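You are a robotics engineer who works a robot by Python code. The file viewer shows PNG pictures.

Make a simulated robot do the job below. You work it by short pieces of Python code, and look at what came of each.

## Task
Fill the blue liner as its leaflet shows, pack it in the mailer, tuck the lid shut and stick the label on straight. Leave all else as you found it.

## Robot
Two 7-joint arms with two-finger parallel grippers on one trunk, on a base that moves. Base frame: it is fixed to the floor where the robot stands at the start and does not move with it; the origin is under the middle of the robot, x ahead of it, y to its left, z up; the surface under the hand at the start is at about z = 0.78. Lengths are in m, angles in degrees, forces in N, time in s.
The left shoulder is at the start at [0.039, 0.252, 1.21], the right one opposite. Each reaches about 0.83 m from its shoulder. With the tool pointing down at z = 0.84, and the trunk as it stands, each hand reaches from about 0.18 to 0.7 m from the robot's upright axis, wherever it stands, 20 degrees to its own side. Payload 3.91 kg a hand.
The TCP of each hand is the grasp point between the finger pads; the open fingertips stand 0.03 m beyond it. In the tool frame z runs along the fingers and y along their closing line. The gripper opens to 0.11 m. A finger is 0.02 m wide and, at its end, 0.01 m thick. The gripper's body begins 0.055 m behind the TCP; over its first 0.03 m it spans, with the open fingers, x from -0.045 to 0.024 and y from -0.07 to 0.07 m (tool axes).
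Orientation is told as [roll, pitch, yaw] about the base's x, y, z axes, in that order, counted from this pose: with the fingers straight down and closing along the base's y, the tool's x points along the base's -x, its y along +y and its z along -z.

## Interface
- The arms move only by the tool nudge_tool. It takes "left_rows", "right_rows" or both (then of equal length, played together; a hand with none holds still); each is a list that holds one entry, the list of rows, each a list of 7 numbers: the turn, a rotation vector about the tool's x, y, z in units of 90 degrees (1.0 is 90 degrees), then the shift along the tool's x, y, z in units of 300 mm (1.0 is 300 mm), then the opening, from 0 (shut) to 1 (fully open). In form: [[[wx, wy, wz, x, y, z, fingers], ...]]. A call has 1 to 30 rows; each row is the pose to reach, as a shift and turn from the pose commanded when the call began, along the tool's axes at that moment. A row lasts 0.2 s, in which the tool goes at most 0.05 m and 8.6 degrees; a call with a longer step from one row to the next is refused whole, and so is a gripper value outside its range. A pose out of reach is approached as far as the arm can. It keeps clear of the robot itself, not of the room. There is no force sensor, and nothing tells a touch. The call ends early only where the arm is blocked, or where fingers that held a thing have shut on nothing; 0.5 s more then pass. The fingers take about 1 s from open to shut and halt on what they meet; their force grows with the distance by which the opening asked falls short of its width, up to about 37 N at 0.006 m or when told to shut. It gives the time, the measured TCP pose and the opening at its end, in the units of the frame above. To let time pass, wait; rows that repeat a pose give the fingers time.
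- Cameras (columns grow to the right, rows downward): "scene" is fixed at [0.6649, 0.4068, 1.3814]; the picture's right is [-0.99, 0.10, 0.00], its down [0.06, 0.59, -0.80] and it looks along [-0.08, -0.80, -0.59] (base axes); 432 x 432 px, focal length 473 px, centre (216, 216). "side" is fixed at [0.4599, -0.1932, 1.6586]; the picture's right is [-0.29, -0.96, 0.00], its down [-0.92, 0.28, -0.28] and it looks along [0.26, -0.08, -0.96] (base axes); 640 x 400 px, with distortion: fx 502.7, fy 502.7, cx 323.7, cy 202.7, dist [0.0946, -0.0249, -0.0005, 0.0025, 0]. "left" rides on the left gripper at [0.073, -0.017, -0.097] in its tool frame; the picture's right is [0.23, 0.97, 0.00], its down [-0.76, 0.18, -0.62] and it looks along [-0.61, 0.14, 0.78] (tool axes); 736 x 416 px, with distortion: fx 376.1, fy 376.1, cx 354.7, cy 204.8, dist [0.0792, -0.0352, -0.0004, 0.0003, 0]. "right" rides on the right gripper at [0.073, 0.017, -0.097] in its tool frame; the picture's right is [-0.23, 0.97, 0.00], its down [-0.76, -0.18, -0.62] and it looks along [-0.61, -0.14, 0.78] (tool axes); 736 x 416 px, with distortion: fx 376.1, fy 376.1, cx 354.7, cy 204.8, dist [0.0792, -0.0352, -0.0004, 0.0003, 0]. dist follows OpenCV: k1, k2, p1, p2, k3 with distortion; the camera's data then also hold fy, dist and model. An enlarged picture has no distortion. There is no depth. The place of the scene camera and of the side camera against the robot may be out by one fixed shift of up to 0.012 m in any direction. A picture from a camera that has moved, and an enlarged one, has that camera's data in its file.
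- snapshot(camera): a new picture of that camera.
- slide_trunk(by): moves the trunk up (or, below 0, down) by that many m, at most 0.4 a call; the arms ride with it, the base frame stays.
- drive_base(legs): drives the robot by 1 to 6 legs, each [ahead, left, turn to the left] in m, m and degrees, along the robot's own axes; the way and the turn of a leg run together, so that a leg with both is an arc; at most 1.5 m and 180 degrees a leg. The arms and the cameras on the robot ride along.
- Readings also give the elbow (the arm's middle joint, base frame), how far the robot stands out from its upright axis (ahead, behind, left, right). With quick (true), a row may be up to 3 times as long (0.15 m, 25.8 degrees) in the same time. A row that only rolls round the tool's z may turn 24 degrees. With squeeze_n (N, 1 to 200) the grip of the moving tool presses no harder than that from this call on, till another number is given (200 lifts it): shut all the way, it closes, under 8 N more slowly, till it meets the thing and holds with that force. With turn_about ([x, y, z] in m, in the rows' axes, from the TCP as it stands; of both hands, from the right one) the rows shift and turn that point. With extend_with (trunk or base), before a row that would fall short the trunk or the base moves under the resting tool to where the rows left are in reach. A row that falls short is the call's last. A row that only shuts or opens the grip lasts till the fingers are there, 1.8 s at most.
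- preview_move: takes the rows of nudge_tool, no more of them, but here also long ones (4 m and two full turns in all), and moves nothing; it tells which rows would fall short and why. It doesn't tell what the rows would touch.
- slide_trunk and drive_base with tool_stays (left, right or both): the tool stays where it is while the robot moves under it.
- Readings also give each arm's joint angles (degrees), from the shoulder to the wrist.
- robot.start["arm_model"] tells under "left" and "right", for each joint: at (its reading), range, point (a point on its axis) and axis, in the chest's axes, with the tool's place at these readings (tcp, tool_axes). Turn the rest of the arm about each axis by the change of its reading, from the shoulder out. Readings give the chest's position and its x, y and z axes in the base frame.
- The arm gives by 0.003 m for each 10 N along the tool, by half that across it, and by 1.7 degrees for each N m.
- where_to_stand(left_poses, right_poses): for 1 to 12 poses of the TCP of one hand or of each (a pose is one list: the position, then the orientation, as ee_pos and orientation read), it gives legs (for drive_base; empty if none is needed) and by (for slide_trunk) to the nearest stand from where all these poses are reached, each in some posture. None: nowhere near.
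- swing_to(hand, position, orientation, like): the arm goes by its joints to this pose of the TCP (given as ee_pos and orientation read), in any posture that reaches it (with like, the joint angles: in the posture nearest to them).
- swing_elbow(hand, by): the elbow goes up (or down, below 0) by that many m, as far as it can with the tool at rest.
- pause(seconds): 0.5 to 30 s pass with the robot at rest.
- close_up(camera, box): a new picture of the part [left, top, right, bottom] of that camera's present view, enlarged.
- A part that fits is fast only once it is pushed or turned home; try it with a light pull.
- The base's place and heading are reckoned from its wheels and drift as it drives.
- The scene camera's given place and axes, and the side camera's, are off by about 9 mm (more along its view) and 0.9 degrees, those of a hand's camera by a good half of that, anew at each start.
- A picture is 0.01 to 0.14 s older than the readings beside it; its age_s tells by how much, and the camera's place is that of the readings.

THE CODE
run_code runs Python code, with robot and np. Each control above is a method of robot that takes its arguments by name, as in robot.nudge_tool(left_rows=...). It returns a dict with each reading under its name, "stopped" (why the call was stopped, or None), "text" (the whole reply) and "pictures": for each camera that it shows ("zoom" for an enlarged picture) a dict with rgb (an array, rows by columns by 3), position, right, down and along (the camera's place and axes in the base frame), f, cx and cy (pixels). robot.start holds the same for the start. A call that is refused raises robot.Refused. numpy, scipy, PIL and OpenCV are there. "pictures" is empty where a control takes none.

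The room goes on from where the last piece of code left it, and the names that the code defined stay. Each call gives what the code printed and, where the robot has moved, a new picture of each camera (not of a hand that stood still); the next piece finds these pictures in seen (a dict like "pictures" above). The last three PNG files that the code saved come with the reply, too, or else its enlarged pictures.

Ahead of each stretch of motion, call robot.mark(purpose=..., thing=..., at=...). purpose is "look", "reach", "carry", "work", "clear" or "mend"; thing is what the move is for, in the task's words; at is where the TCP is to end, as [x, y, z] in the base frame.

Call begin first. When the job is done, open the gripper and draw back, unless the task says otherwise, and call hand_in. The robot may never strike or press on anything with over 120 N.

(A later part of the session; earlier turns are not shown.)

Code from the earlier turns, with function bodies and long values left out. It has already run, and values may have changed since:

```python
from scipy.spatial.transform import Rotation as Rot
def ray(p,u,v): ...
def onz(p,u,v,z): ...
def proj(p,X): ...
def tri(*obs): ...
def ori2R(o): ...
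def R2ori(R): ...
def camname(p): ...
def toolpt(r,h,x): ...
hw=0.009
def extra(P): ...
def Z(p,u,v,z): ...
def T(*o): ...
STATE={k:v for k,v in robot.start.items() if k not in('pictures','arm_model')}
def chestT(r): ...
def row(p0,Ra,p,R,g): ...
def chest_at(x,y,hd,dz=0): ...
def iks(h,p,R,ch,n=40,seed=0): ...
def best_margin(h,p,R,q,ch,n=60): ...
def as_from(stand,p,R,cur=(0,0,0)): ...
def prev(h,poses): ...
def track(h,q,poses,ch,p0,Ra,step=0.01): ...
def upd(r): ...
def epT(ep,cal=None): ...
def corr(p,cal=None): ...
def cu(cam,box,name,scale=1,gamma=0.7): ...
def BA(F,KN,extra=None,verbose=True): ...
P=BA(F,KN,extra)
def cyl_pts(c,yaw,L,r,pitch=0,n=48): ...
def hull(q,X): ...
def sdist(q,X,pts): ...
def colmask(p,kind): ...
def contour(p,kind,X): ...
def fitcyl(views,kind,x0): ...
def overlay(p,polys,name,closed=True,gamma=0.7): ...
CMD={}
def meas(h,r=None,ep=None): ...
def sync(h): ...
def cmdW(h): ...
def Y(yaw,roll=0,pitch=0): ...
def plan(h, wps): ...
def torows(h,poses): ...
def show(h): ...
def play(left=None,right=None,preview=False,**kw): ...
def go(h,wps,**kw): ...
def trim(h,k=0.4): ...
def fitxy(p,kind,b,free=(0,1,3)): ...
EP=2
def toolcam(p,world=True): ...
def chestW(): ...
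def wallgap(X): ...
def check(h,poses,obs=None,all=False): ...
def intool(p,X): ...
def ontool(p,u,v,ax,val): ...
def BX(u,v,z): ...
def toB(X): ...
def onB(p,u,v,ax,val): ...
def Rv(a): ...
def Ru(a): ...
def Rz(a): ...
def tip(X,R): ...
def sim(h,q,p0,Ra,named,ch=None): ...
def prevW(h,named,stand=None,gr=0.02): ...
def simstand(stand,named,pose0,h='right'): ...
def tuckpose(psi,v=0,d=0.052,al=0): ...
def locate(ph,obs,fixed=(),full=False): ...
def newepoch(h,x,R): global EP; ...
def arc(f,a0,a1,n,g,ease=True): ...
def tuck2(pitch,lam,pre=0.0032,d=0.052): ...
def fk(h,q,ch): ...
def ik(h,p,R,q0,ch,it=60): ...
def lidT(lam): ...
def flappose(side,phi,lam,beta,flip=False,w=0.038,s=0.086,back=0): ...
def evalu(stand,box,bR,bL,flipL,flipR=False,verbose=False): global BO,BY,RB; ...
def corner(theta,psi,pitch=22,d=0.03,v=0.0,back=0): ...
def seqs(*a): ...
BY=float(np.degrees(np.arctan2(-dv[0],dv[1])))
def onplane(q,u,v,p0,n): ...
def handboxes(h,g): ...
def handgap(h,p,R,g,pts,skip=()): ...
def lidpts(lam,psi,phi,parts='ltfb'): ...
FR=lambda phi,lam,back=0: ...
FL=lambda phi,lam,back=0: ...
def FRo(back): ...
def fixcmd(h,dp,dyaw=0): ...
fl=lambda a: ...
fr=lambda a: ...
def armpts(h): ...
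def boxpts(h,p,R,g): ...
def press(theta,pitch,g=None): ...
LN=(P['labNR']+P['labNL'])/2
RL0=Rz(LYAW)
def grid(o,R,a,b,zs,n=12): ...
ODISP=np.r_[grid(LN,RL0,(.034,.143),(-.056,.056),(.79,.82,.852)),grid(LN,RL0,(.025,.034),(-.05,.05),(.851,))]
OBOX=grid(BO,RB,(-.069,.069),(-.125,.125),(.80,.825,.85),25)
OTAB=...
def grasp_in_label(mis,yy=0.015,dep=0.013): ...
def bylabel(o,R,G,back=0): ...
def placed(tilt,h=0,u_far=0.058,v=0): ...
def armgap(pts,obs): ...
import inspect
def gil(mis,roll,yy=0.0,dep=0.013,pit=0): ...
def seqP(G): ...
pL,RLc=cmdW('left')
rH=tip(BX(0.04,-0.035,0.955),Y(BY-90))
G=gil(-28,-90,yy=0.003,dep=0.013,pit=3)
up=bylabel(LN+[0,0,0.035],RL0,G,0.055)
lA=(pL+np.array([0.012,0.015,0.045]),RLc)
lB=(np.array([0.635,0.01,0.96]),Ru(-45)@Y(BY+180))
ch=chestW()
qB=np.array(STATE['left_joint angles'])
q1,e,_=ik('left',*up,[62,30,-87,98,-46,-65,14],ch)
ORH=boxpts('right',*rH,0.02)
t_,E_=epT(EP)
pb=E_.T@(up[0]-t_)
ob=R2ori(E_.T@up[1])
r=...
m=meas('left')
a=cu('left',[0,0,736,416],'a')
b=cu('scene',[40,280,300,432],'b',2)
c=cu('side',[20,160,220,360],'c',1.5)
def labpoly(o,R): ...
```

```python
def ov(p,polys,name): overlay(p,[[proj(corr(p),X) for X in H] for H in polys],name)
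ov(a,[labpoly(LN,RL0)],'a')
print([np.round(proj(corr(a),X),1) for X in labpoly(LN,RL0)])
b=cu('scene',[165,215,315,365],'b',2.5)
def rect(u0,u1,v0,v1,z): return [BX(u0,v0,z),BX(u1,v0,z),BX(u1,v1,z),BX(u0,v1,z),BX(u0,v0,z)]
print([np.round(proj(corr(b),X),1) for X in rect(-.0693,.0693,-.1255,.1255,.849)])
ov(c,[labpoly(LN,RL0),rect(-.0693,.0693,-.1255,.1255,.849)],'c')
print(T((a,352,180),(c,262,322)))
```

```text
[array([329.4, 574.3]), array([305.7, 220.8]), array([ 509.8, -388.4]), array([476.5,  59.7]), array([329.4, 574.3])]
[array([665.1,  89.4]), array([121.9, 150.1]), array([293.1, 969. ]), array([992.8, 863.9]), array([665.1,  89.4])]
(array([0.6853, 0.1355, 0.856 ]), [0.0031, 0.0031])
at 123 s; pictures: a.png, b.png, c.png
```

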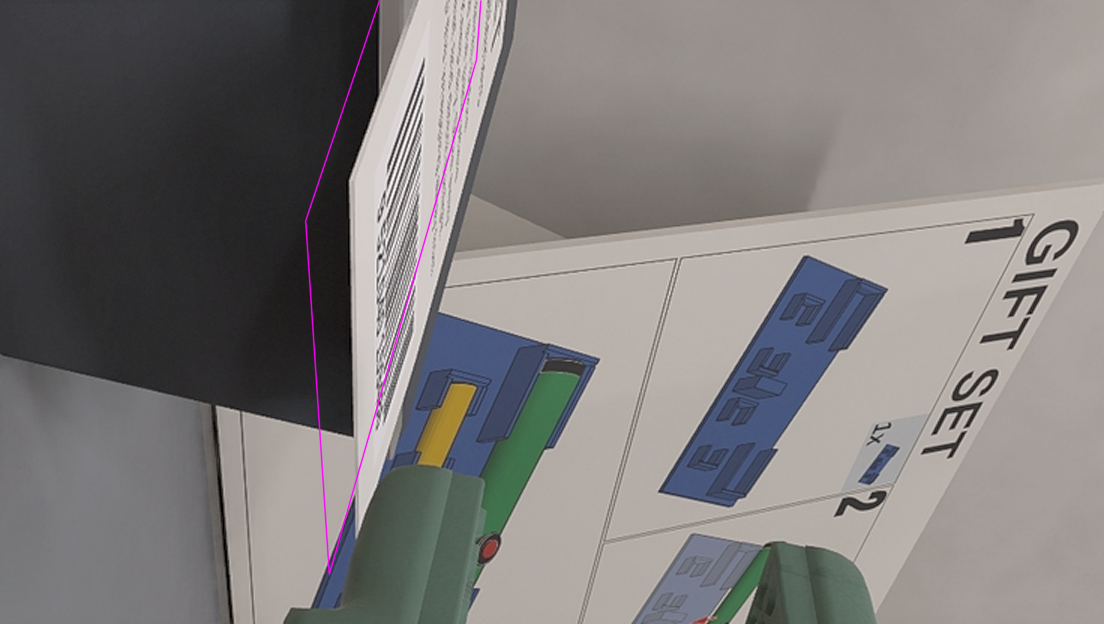

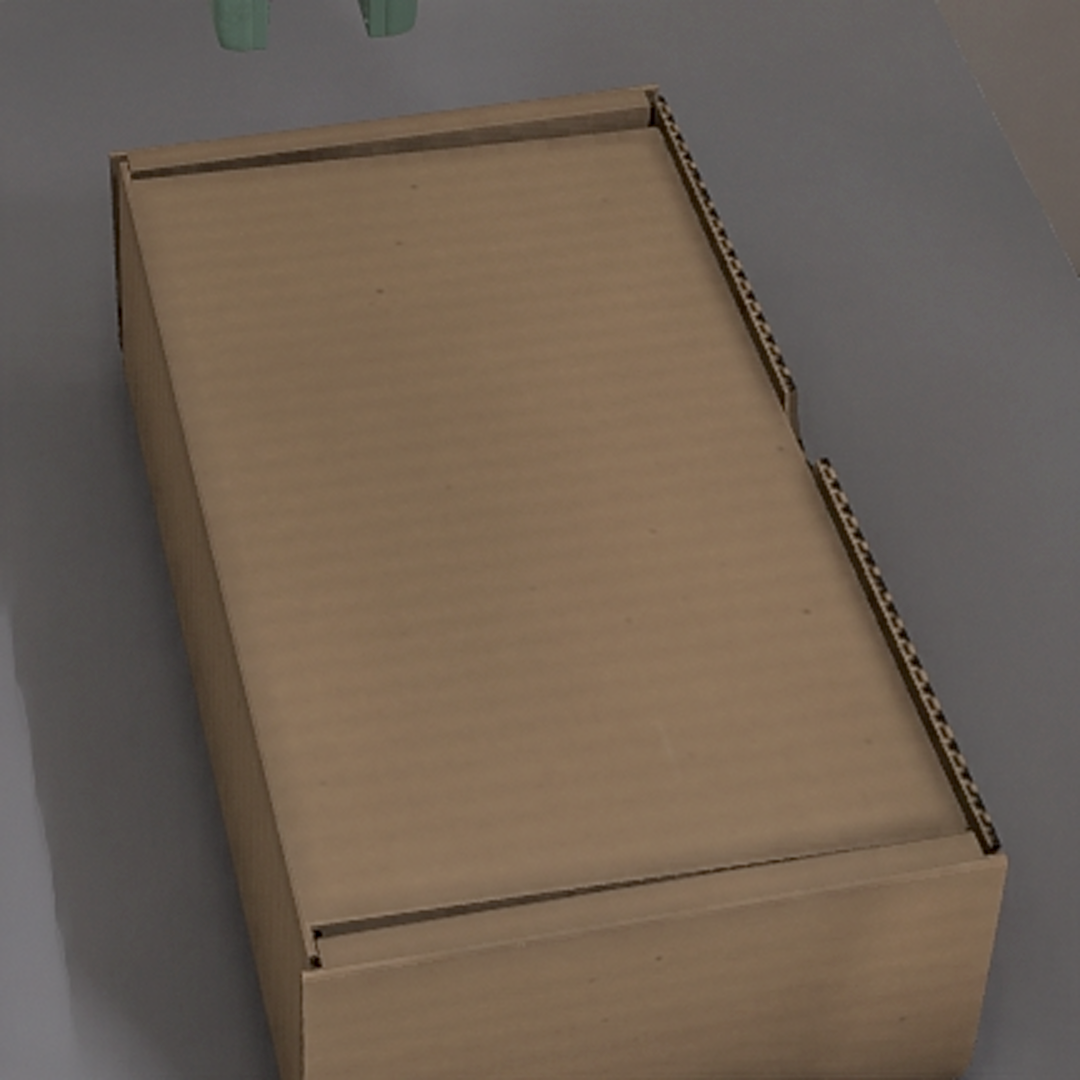

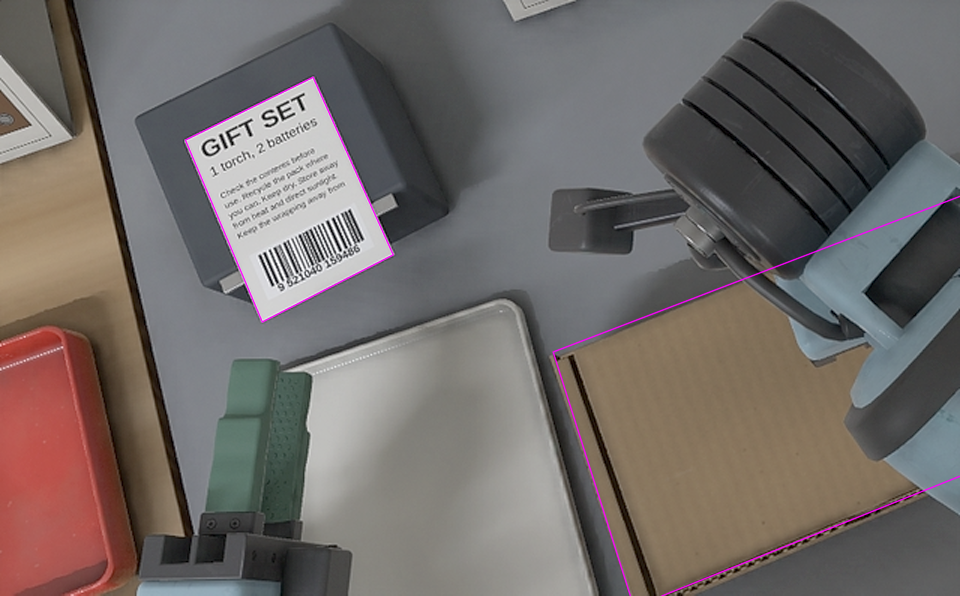

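```python
print({k:np.round(v,4).tolist() for k,v in P.items()})
a=cu('left',[100,0,560,260],'a',1.8)
b=cu('scene',[110,372,290,432],'b',3)
c=cu('side',[50,260,130,340],'c',2)
p_,R_=cmdW('left');g=0.0288
tp=[[sx*hw,sy*(g/2),0.03] for sy in(1,-1) for sx in(1,-1)]
for t in tp: print(t,np.round(proj(corr(b),p_+R_@t),1),np.round(proj(corr(c),p_+R_@t),1),np.round(proj(corr(a),p_+R_@t),1))
for k,v in P.items():
    u=proj(corr(a),v)
    if 0<u[0]<1330 and 0<u[1]<760: print(k,np.round(u,1))
```

```text
{'FLt': [0.4374, -0.196, 0.8489], 'FRt': [0.4532, -0.4466, 0.849], 'BLt': [0.5758, -0.1879, 0.8486], 'BRt': [0.5885, -0.4386, 0.8491], 'FLb': [0.4374, -0.1954, 0.7806], 'Ldust': [0.5738, -0.1421, 0.9559], 'Rdust': [0.5934, -0.4848, 0.9551], 'tabcorner': [0.4025, -0.5257, 0.7802], 'inBR': [0.5872, -0.4321, 0.7795], 'linNL': [0.7153, -0.0685, 0.7819], 'linNR': [0.7243, -0.2625, 0.782], 'linFL': [0.8061, -0.0646, 0.7819], 'tL1': [0.7989, -0.0693, 0.7988], 'tL2': [0.7664, -0.0713, 0.7983], 'tR1': [0.8076, -0.2542, 0.7986], 'tR2': [0.775, -0.2552, 0.7986], 'bL1': [0.7495, -0.0926, 0.7934], 'bL2': [0.7265, -0.0938, 0.7934], 'bR1': [0.756, -0.2357, 0.7935], 'bR2': [0.7332, -0.2366, 0.7935], 'labNR': [0.6986, 0.0602, 0.8533], 'labFR': [0.8098, 0.0822, 0.8538], 'leafL': [0.8401, -0.0176, 0.7839], 'button': [0.5423, 0.1375, 0.8103], 'labNL': [0.6839, 0.1338, 0.854], 'labFL': [0.797, 0.1571, 0.852], 'leafIn': [0.843, -0.026, 0.7904]}
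[0.009, 0.0144, 0.03] [ 567.9 1230.1] [492.2 213.4] [812.6 453.2]
[-0.009, 0.0144, 0.03] [ 594. 1119.] [614.5 211.9] [778.3 561.8]
[0.009, -0.0144, 0.03] [ 582.7 1335.4] [579.5 246. ] [590.6 409.5]
[-0.009, -0.0144, 0.03] [ 607.6 1225. ] [697.5 244.4] [571.7 524.1]
linNL [251.3 643.1]
linFL [347.9 413.7]
tL1 [392.4 449.4]
tL2 [361.9 526.4]
tR1 [417.8 689.1]
tR2 [398.1 750.5]
bL1 [336.  601.5]
bL2 [313.1 661.9]
labNR [485.5 449.9]
labFR [602.7  49.9]
leafL [375.  240.3]
labNL [472.6 172.8]
leafIn [399.2 260.2]
at 123 s; pictures: a.png, b.png, c.png
```

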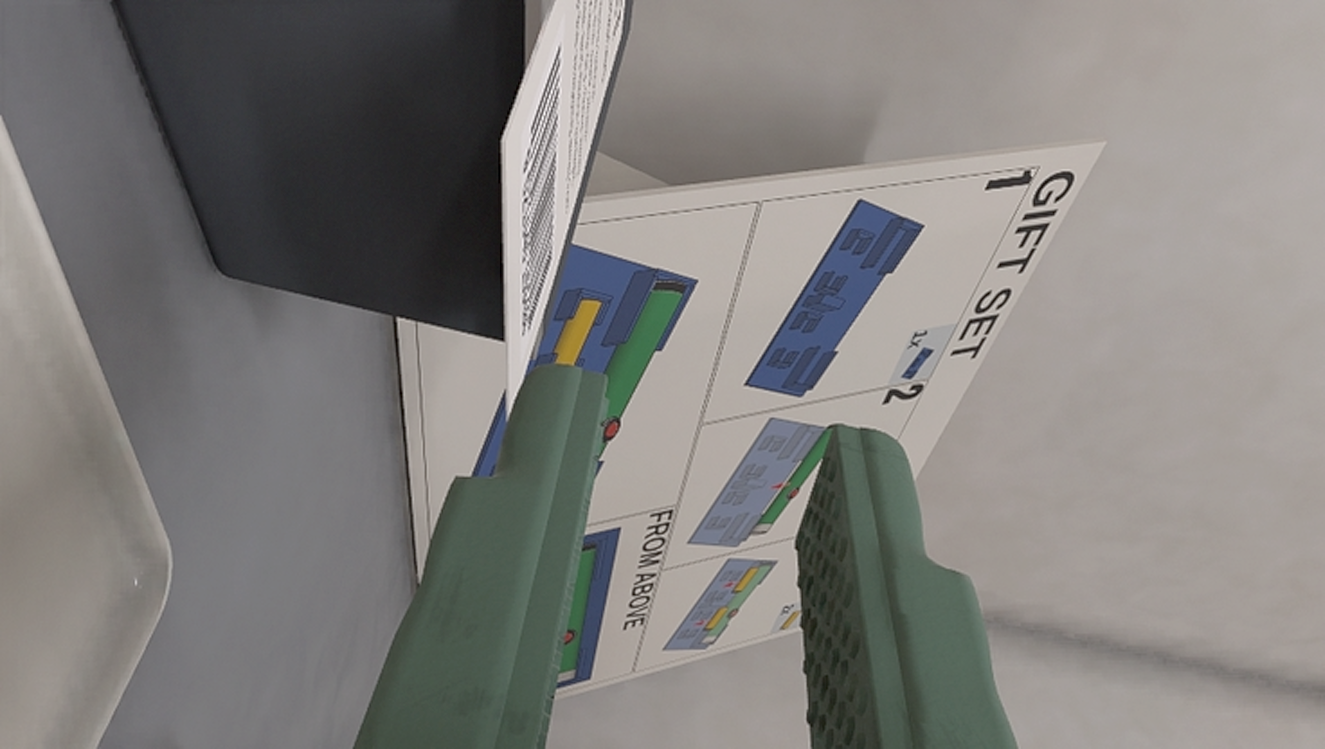

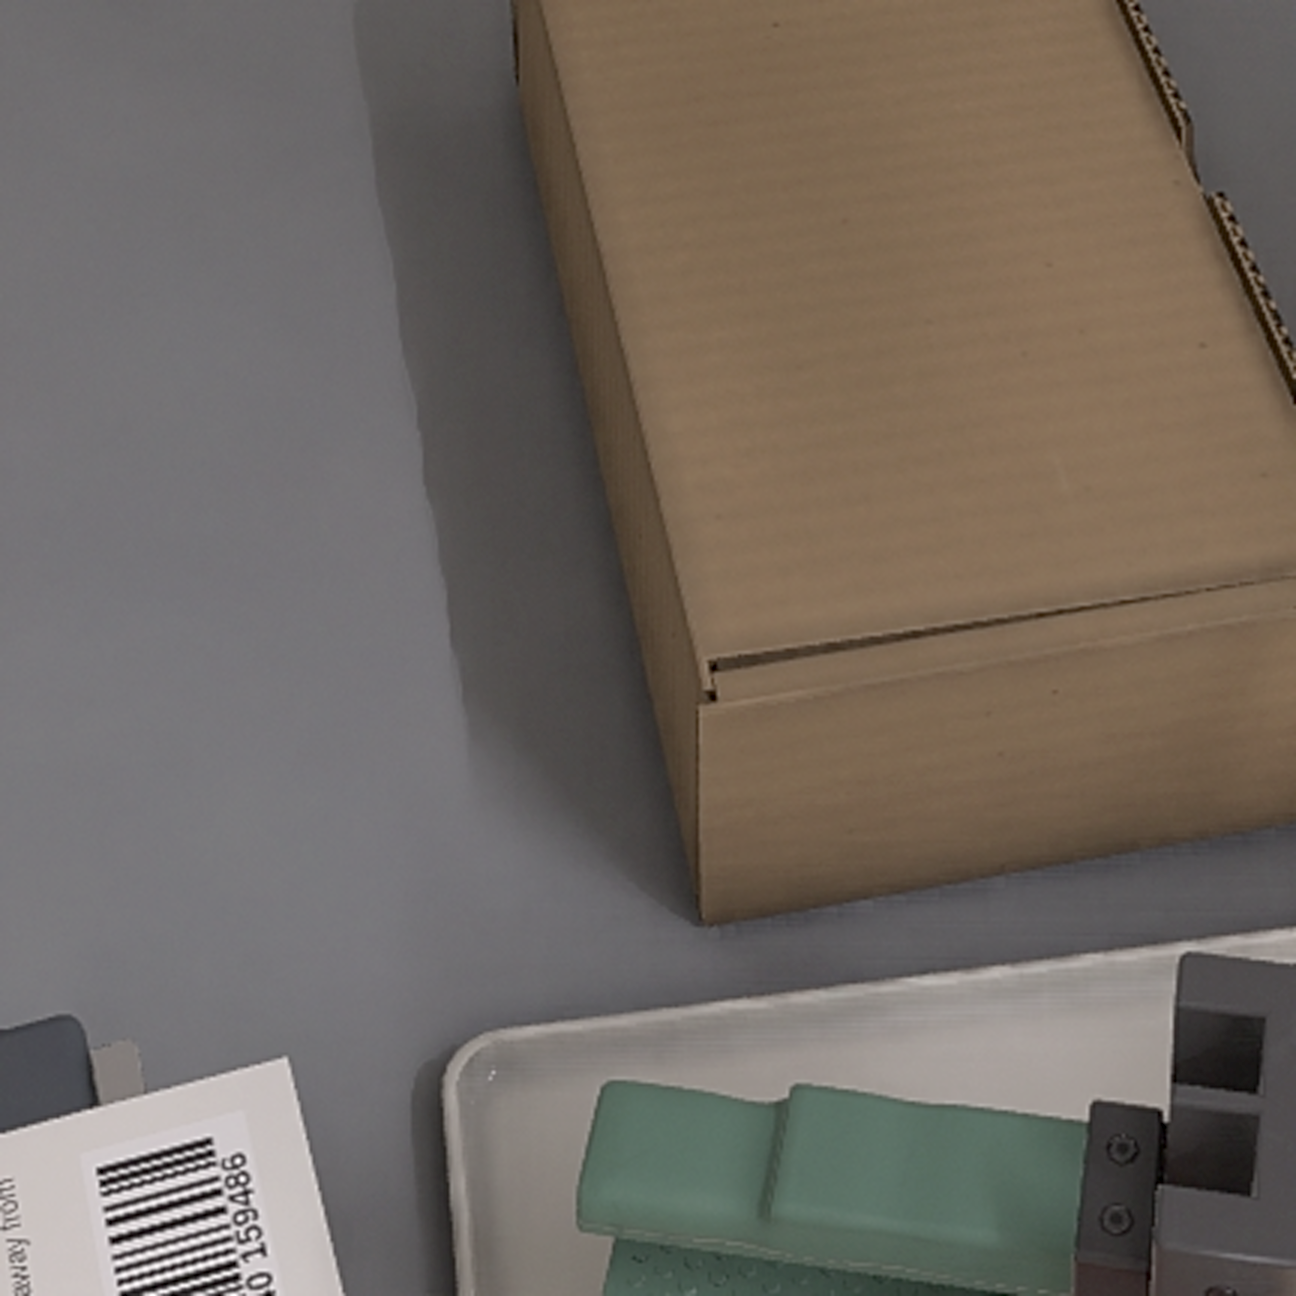

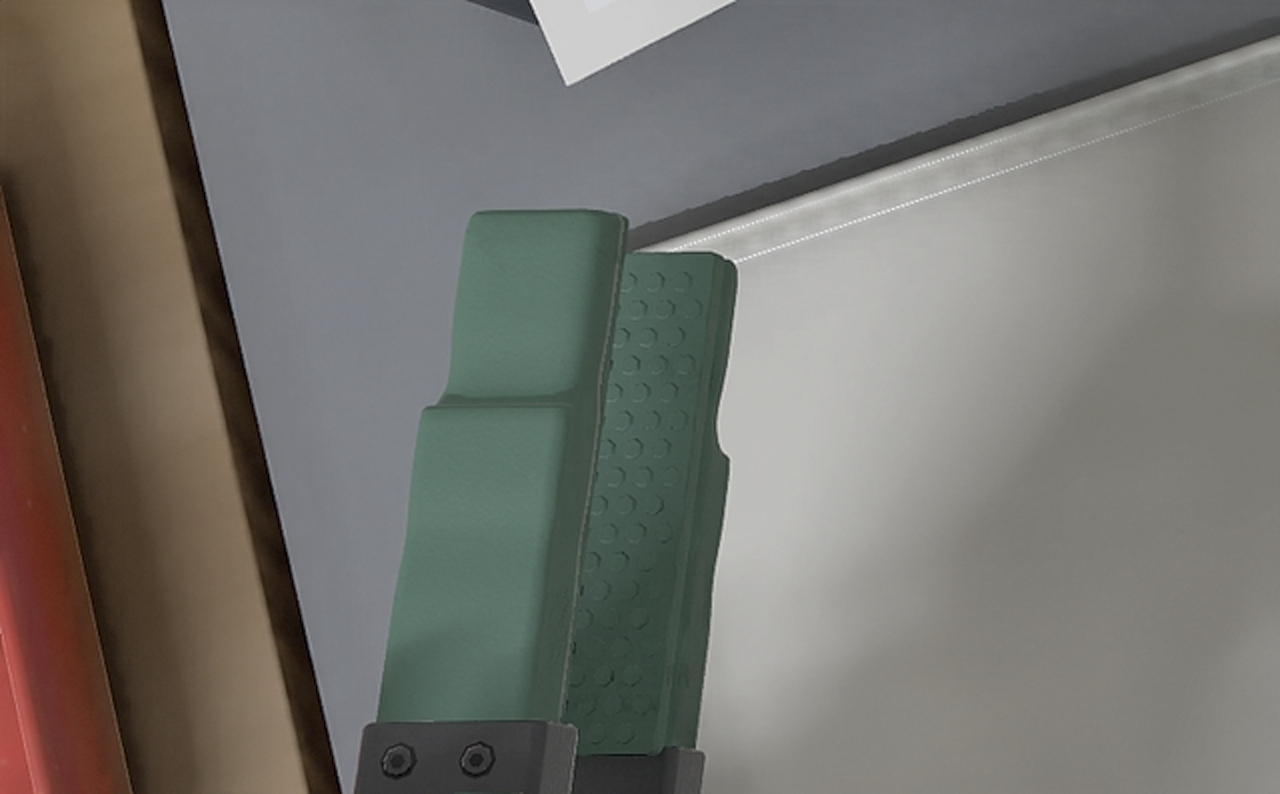

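```python
DL=np.array([0.002,0.001,0.001])
G=gil(-28,-90,yy=0.0,dep=0.014,pit=3)
pk=bylabel(LN+DL,RL0,G);pre=bylabel(LN+DL+[0,0,0.002],RL0,G,0.032)
ps=plan('left',[(4,*pre,0.024),(4,*pk,0.018)])
for p,R,g in ps: print(RL0.T@(p+R[:,2]*.03-LN-DL),round(g,3),[handgap('left',p,R,g,o)[0] for o in(ODISP,OTAB)])
play(left=ps)
a=cu('left',[220,40,500,240],'a',1.5);b=cu('scene',[90,352,170,432],'b',2);c=cu('side',[60,215,140,295],'c',1.5)
```

```text
[-0.034   0.0261  0.0293] 0.027 [0.054, 0.04]
[-0.0281  0.0227  0.0187] 0.026 [0.047, 0.03]
[-0.0211  0.0188  0.0089] 0.025 [0.04, 0.02]
[-0.0142  0.015   0.0037] 0.024 [0.033, 0.015]
[-0.0062  0.0107  0.0022] 0.022 [0.026, 0.013]
[0.0031 0.0057 0.001 ] 0.02 [0.017, 0.012]
[0.0108 0.0017 0.0003] 0.019 [0.01, 0.011]
[ 0.014 -0.     0.   ] 0.018 [0.008, 0.011]
left at [0.6782 0.109  0.8556] [  87.     0.1 -106.5] err mm [-0.  -0.3 -0.3] deg [ 0.1 -0.   0. ] grip 0.019 elbow [0.3968, 0.4186, 0.9939] q [65.4, 23.0, -89.4, 79.4, -47.6, -58.4, 23.5]
at 125 s; pictures: scene, left, side, a.png, b.png, c.png
```

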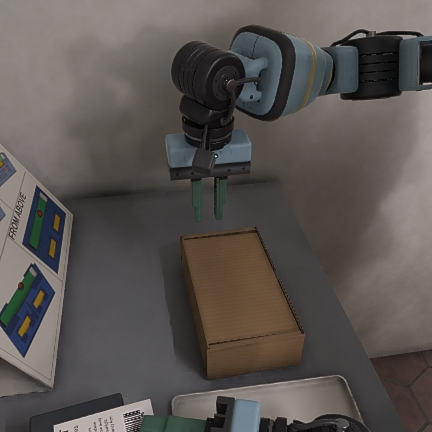

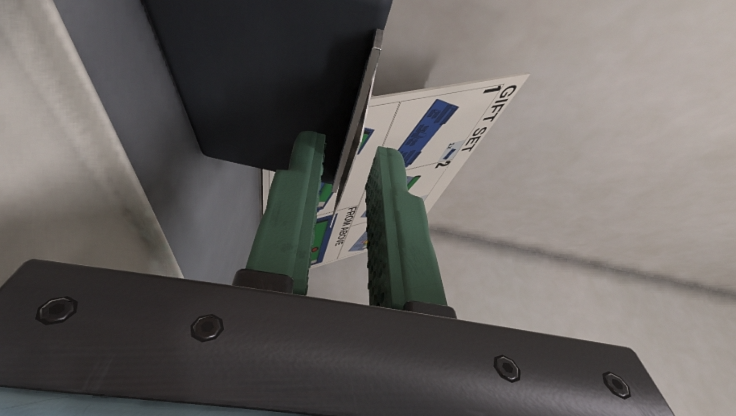

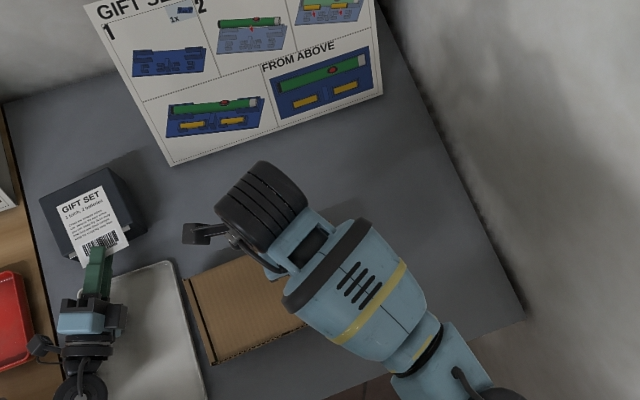

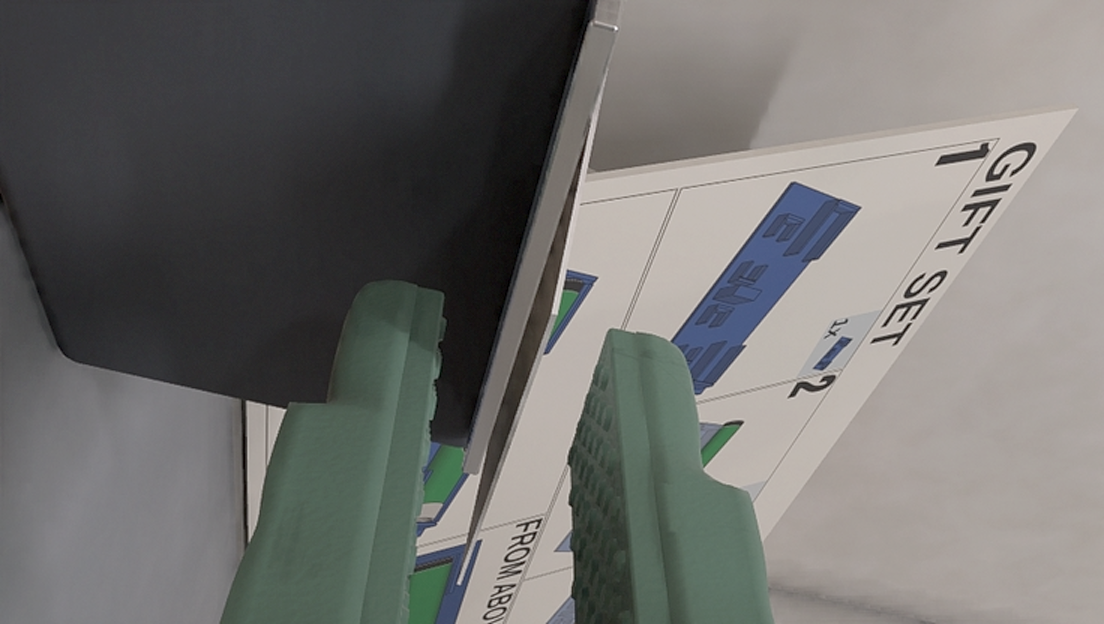

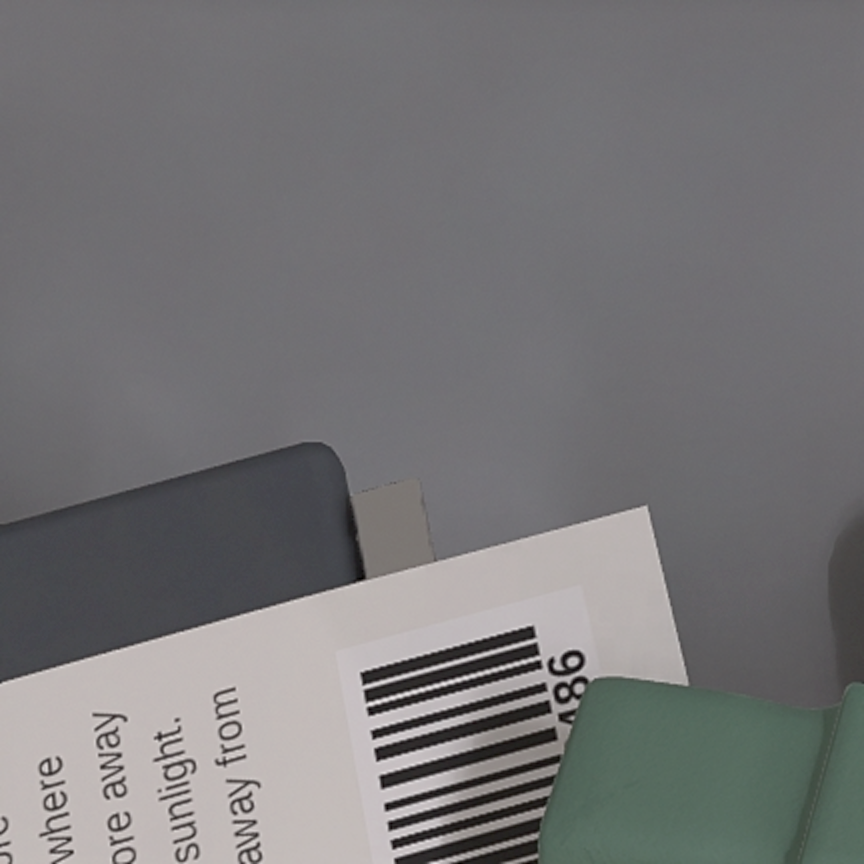

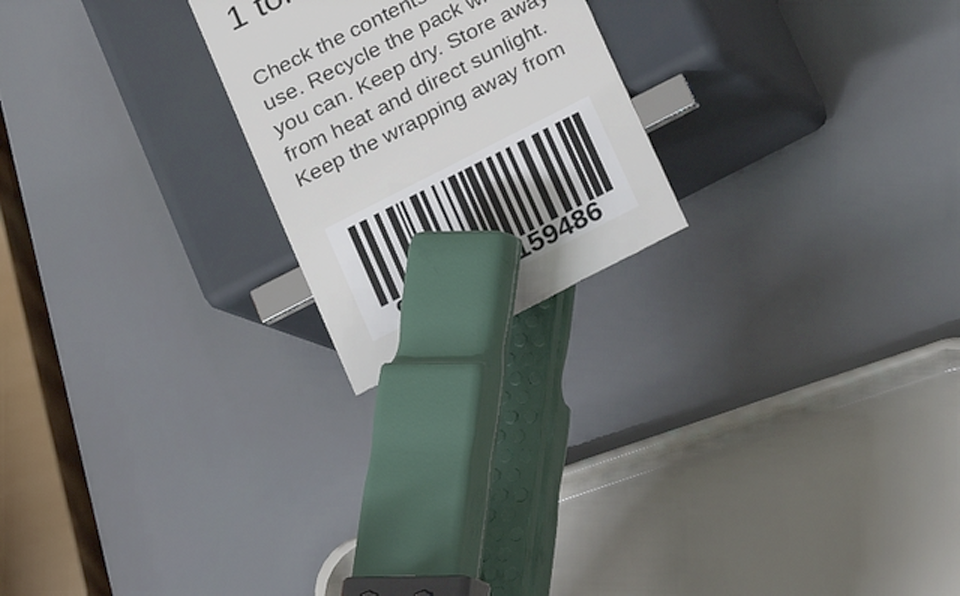

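```python
DL=np.array([0.002,0.001,0.002])
pk=bylabel(LN+DL,RL0,G)
play(left=[(pk[0],pk[1],0.012),(pk[0],pk[1],0.0),(pk[0],pk[1],0.0)],squeeze_n=25)
a=cu('left',[220,40,500,240],'a',1.5)
p1=bylabel(LN+DL-RL0[:,0]*0.03+[0,0,0.005],RL0,G)
robot.mark(purpose='carry',thing='label',at=bylabel(*placed(10),G)[0].tolist())
go('left',[(5,*p1,0.0)])
b=cu('left',[220,0,500,240],'b',1.5);c=cu('side',[20,160,180,320],'c',1.5)
```

```text
left at [0.6791 0.1097 0.8572] [  87.4    0.  -106.4] err mm [0.8 0.4 0.3] deg [-0.1 -0.4  0.1] grip 0.0003 elbow [0.3968, 0.4186, 0.9939] q [65.3, 23.1, -89.3, 79.7, -47.9, -58.7, 23.6]
left at [0.6489 0.1033 0.8624] [  86.9    0.2 -106.5] err mm [ 0.1 -0.   0.5] deg [0.2 0.  0. ] grip 0.0003 elbow [0.3875, 0.4273, 0.9879] q [63.6, 24.1, -89.2, 86.0, -47.1, -62.6, 19.4]
at 132 s; pictures: scene, left, side, a.png, b.png, c.png
```

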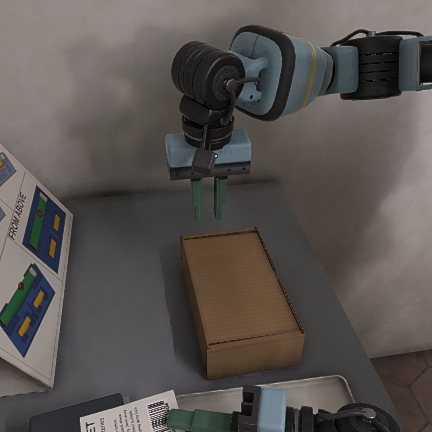

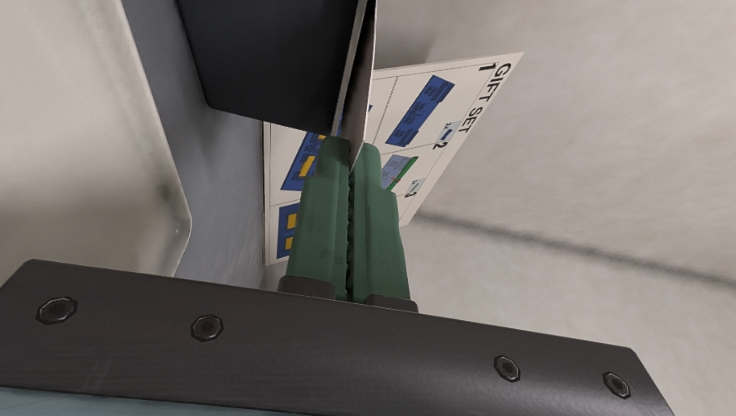

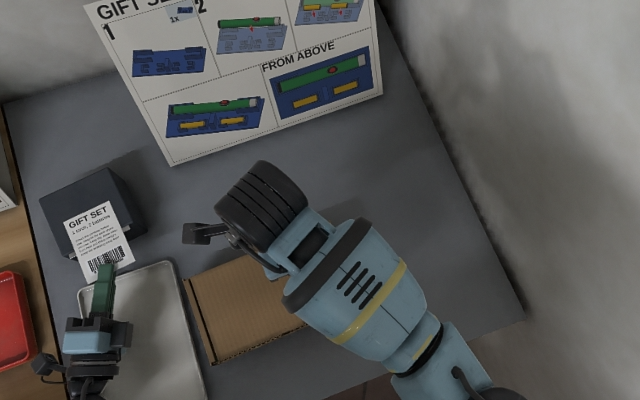

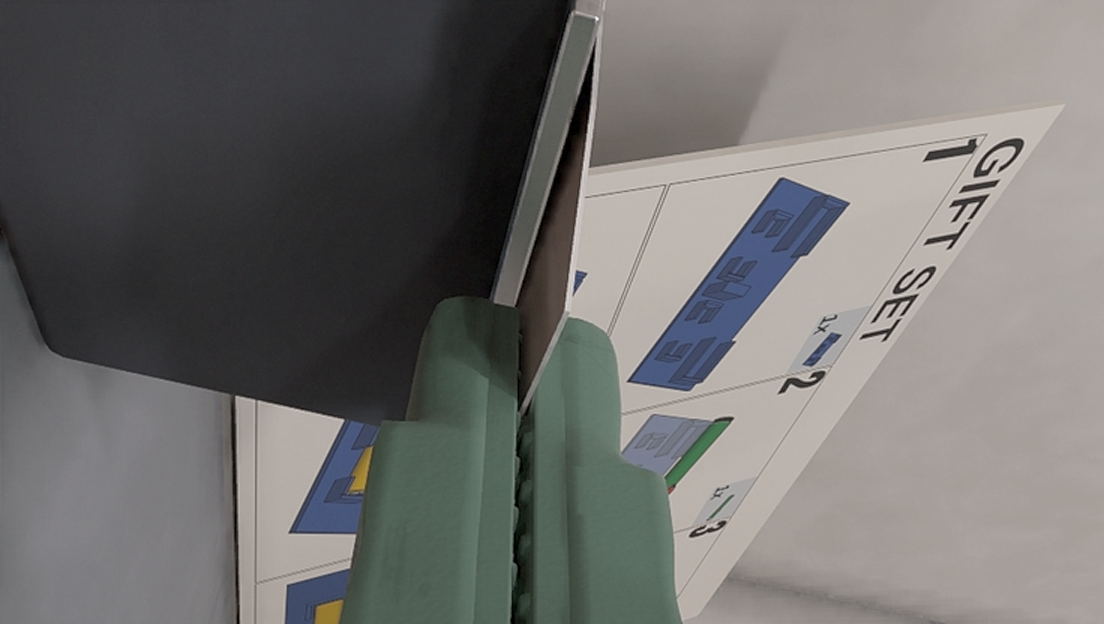

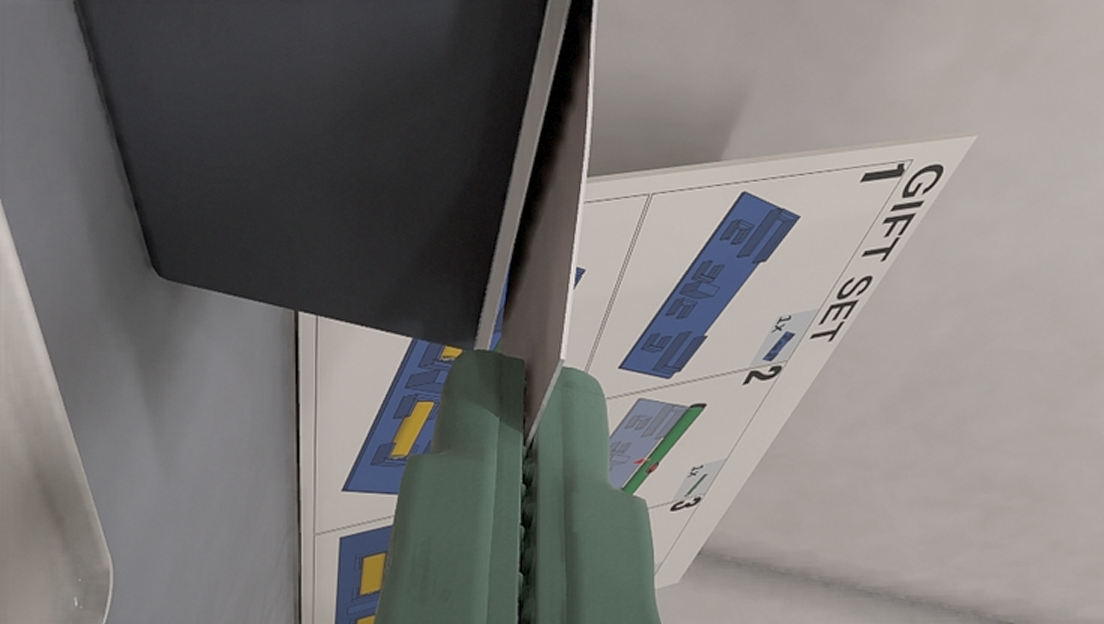

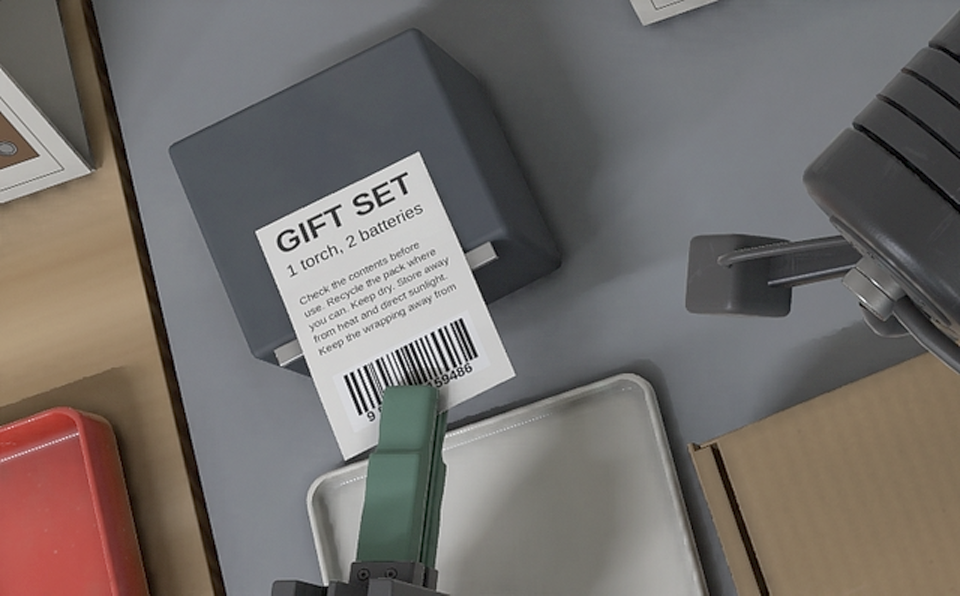

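```python
p2=bylabel(LN+DL-RL0[:,0]*0.085+[0,0,0.02],RL0,G)
R3=Rz(-3)@RL0;o3=np.array([0.562,0.052,0.912])
p3=bylabel(o3,R3,G)
go('left',[(5,*p2,0.0),(5,*p3,0.0)])
a=cu('left',[180,0,520,240],'a',1.5);b=cu('scene',[110,290,252,432],'b',2.4);c=cu('side',[70,230,230,390],'c',1.8)
print([np.round(proj(corr(b),X)) for X in labpoly(o3-DL,R3)]);print([np.round(proj(corr(c),X)) for X in labpoly(o3-DL,R3)])
```

```text
left at [0.548  0.064  0.9129] [  87.2    0.1 -109.4] err mm [ 0.4 -0.1 -0.7] deg [ 0.  -0.2  0.1] grip 0.0003 elbow [0.3808, 0.4275, 0.9778] q [61.5, 23.7, -91.6, 106.0, -45.5, -76.2, 5.9]
[array([1044.,  288.]), array([1198.,  655.]), array([476., 825.]), array([389., 425.]), array([1044.,  288.])]
[array([637., 387.]), array([414., 493.]), array([297., 168.]), array([514.,  70.]), array([637., 387.])]
at 135 s; pictures: scene, left, side, a.png, b.png, c.png
```

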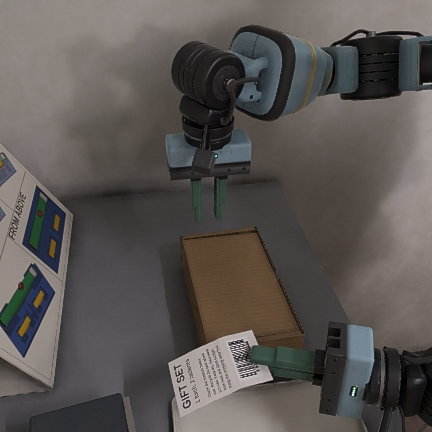

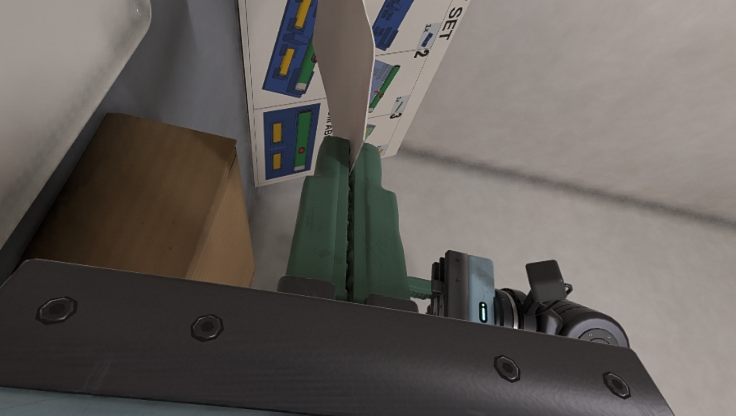

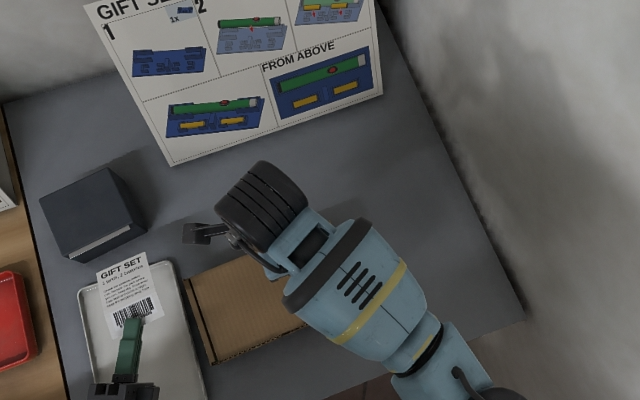

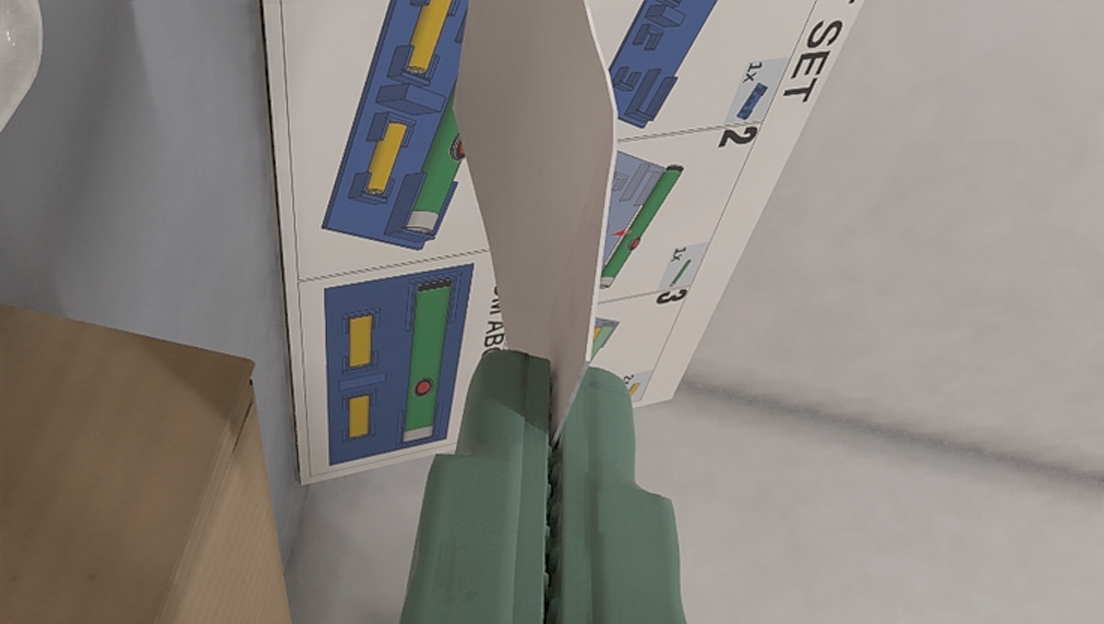

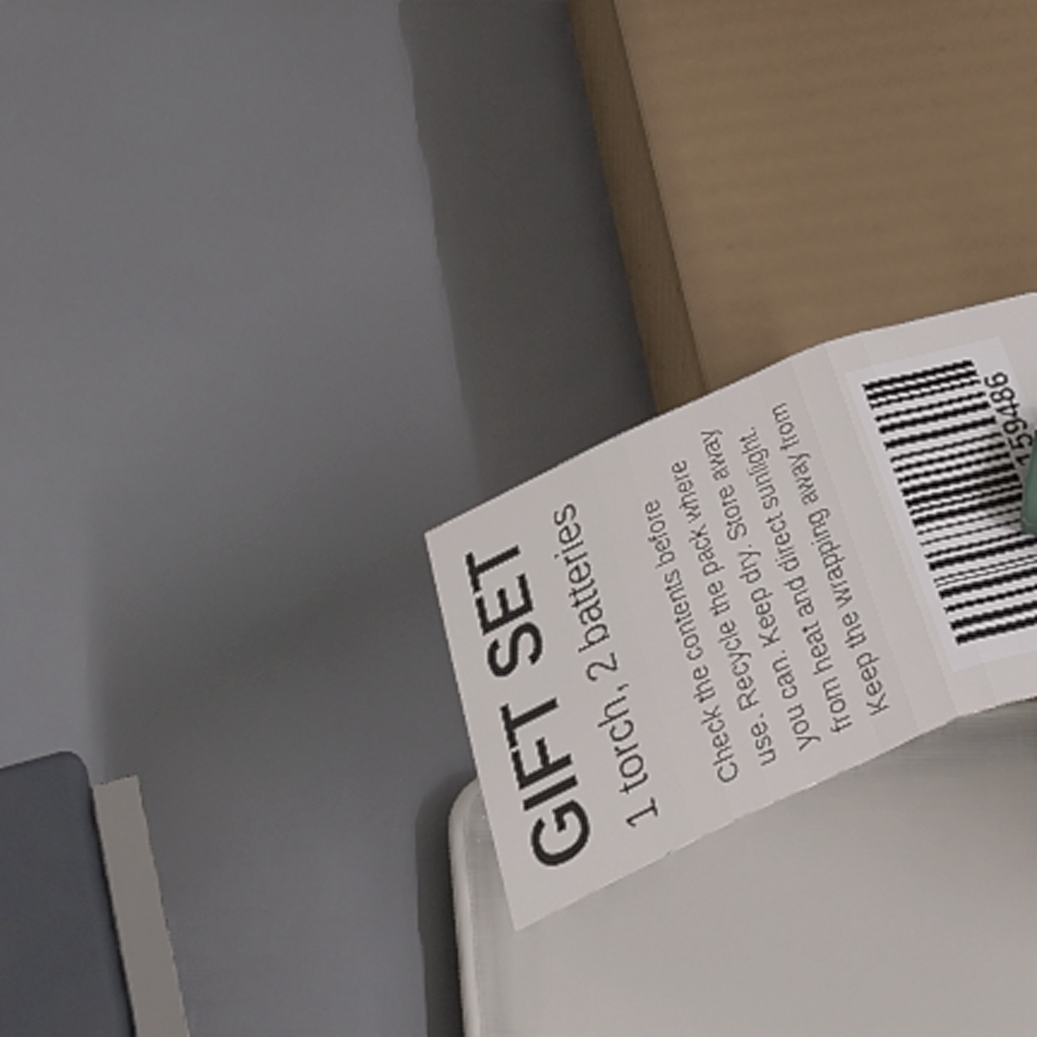

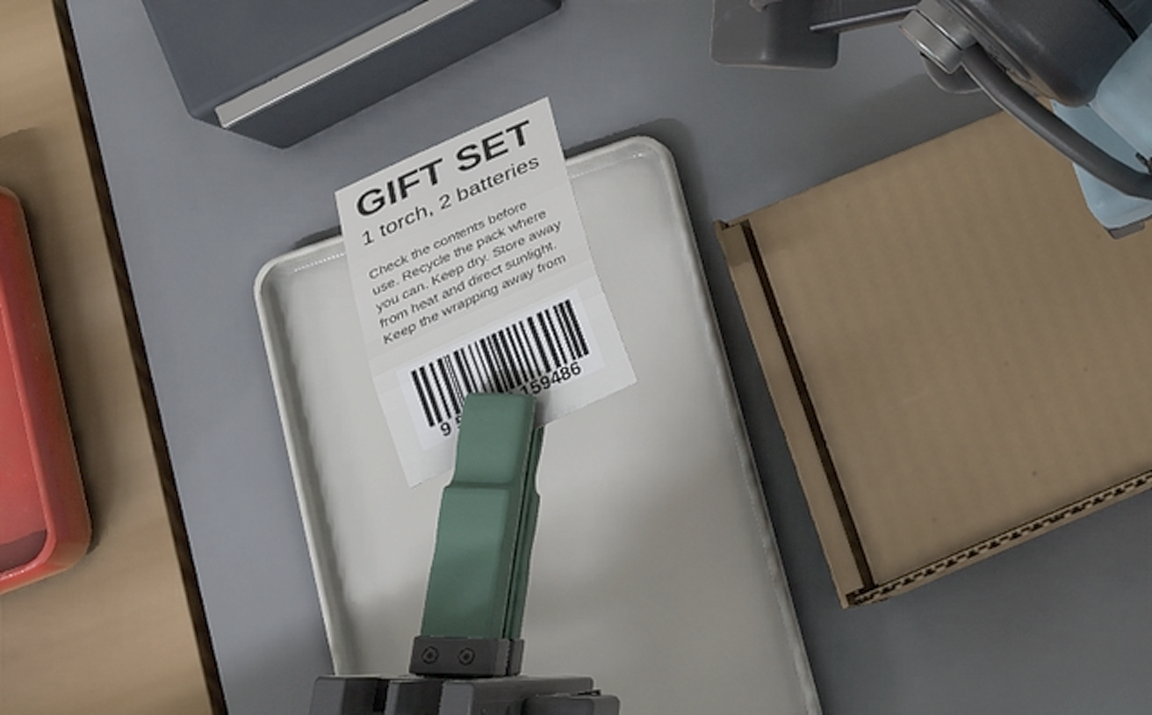

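```python
b2=cu('scene',[160,310,282,432],'b',2.4)
FR=T((b,425,533),(c,548,97));FL=T((b,515,930),(c,334,192));print(FR,FL)
for n,uv in (('NR',(637,381)),('NL',(410,488))): 
    X=Z(c,*uv,0.912);print(n,X,proj(corr(b2),X))
d=cu('side',[175,265,275,370],'c',2)
e_=cu('scene',[165,215,315,365],'a',2.5)
```

```text
(array([0.674 , 0.0302, 0.8803]), [0.0002, 0.0002]) (array([0.6629, 0.1055, 0.8825]), [0.0003, 0.0003])
NR [0.5672 0.0129 0.912 ] [778.2201 151.6461]
NL [0.5562 0.0882 0.912 ] [958.7279 585.2045]
at 135 s; pictures: b.png, c.png, a.png
```

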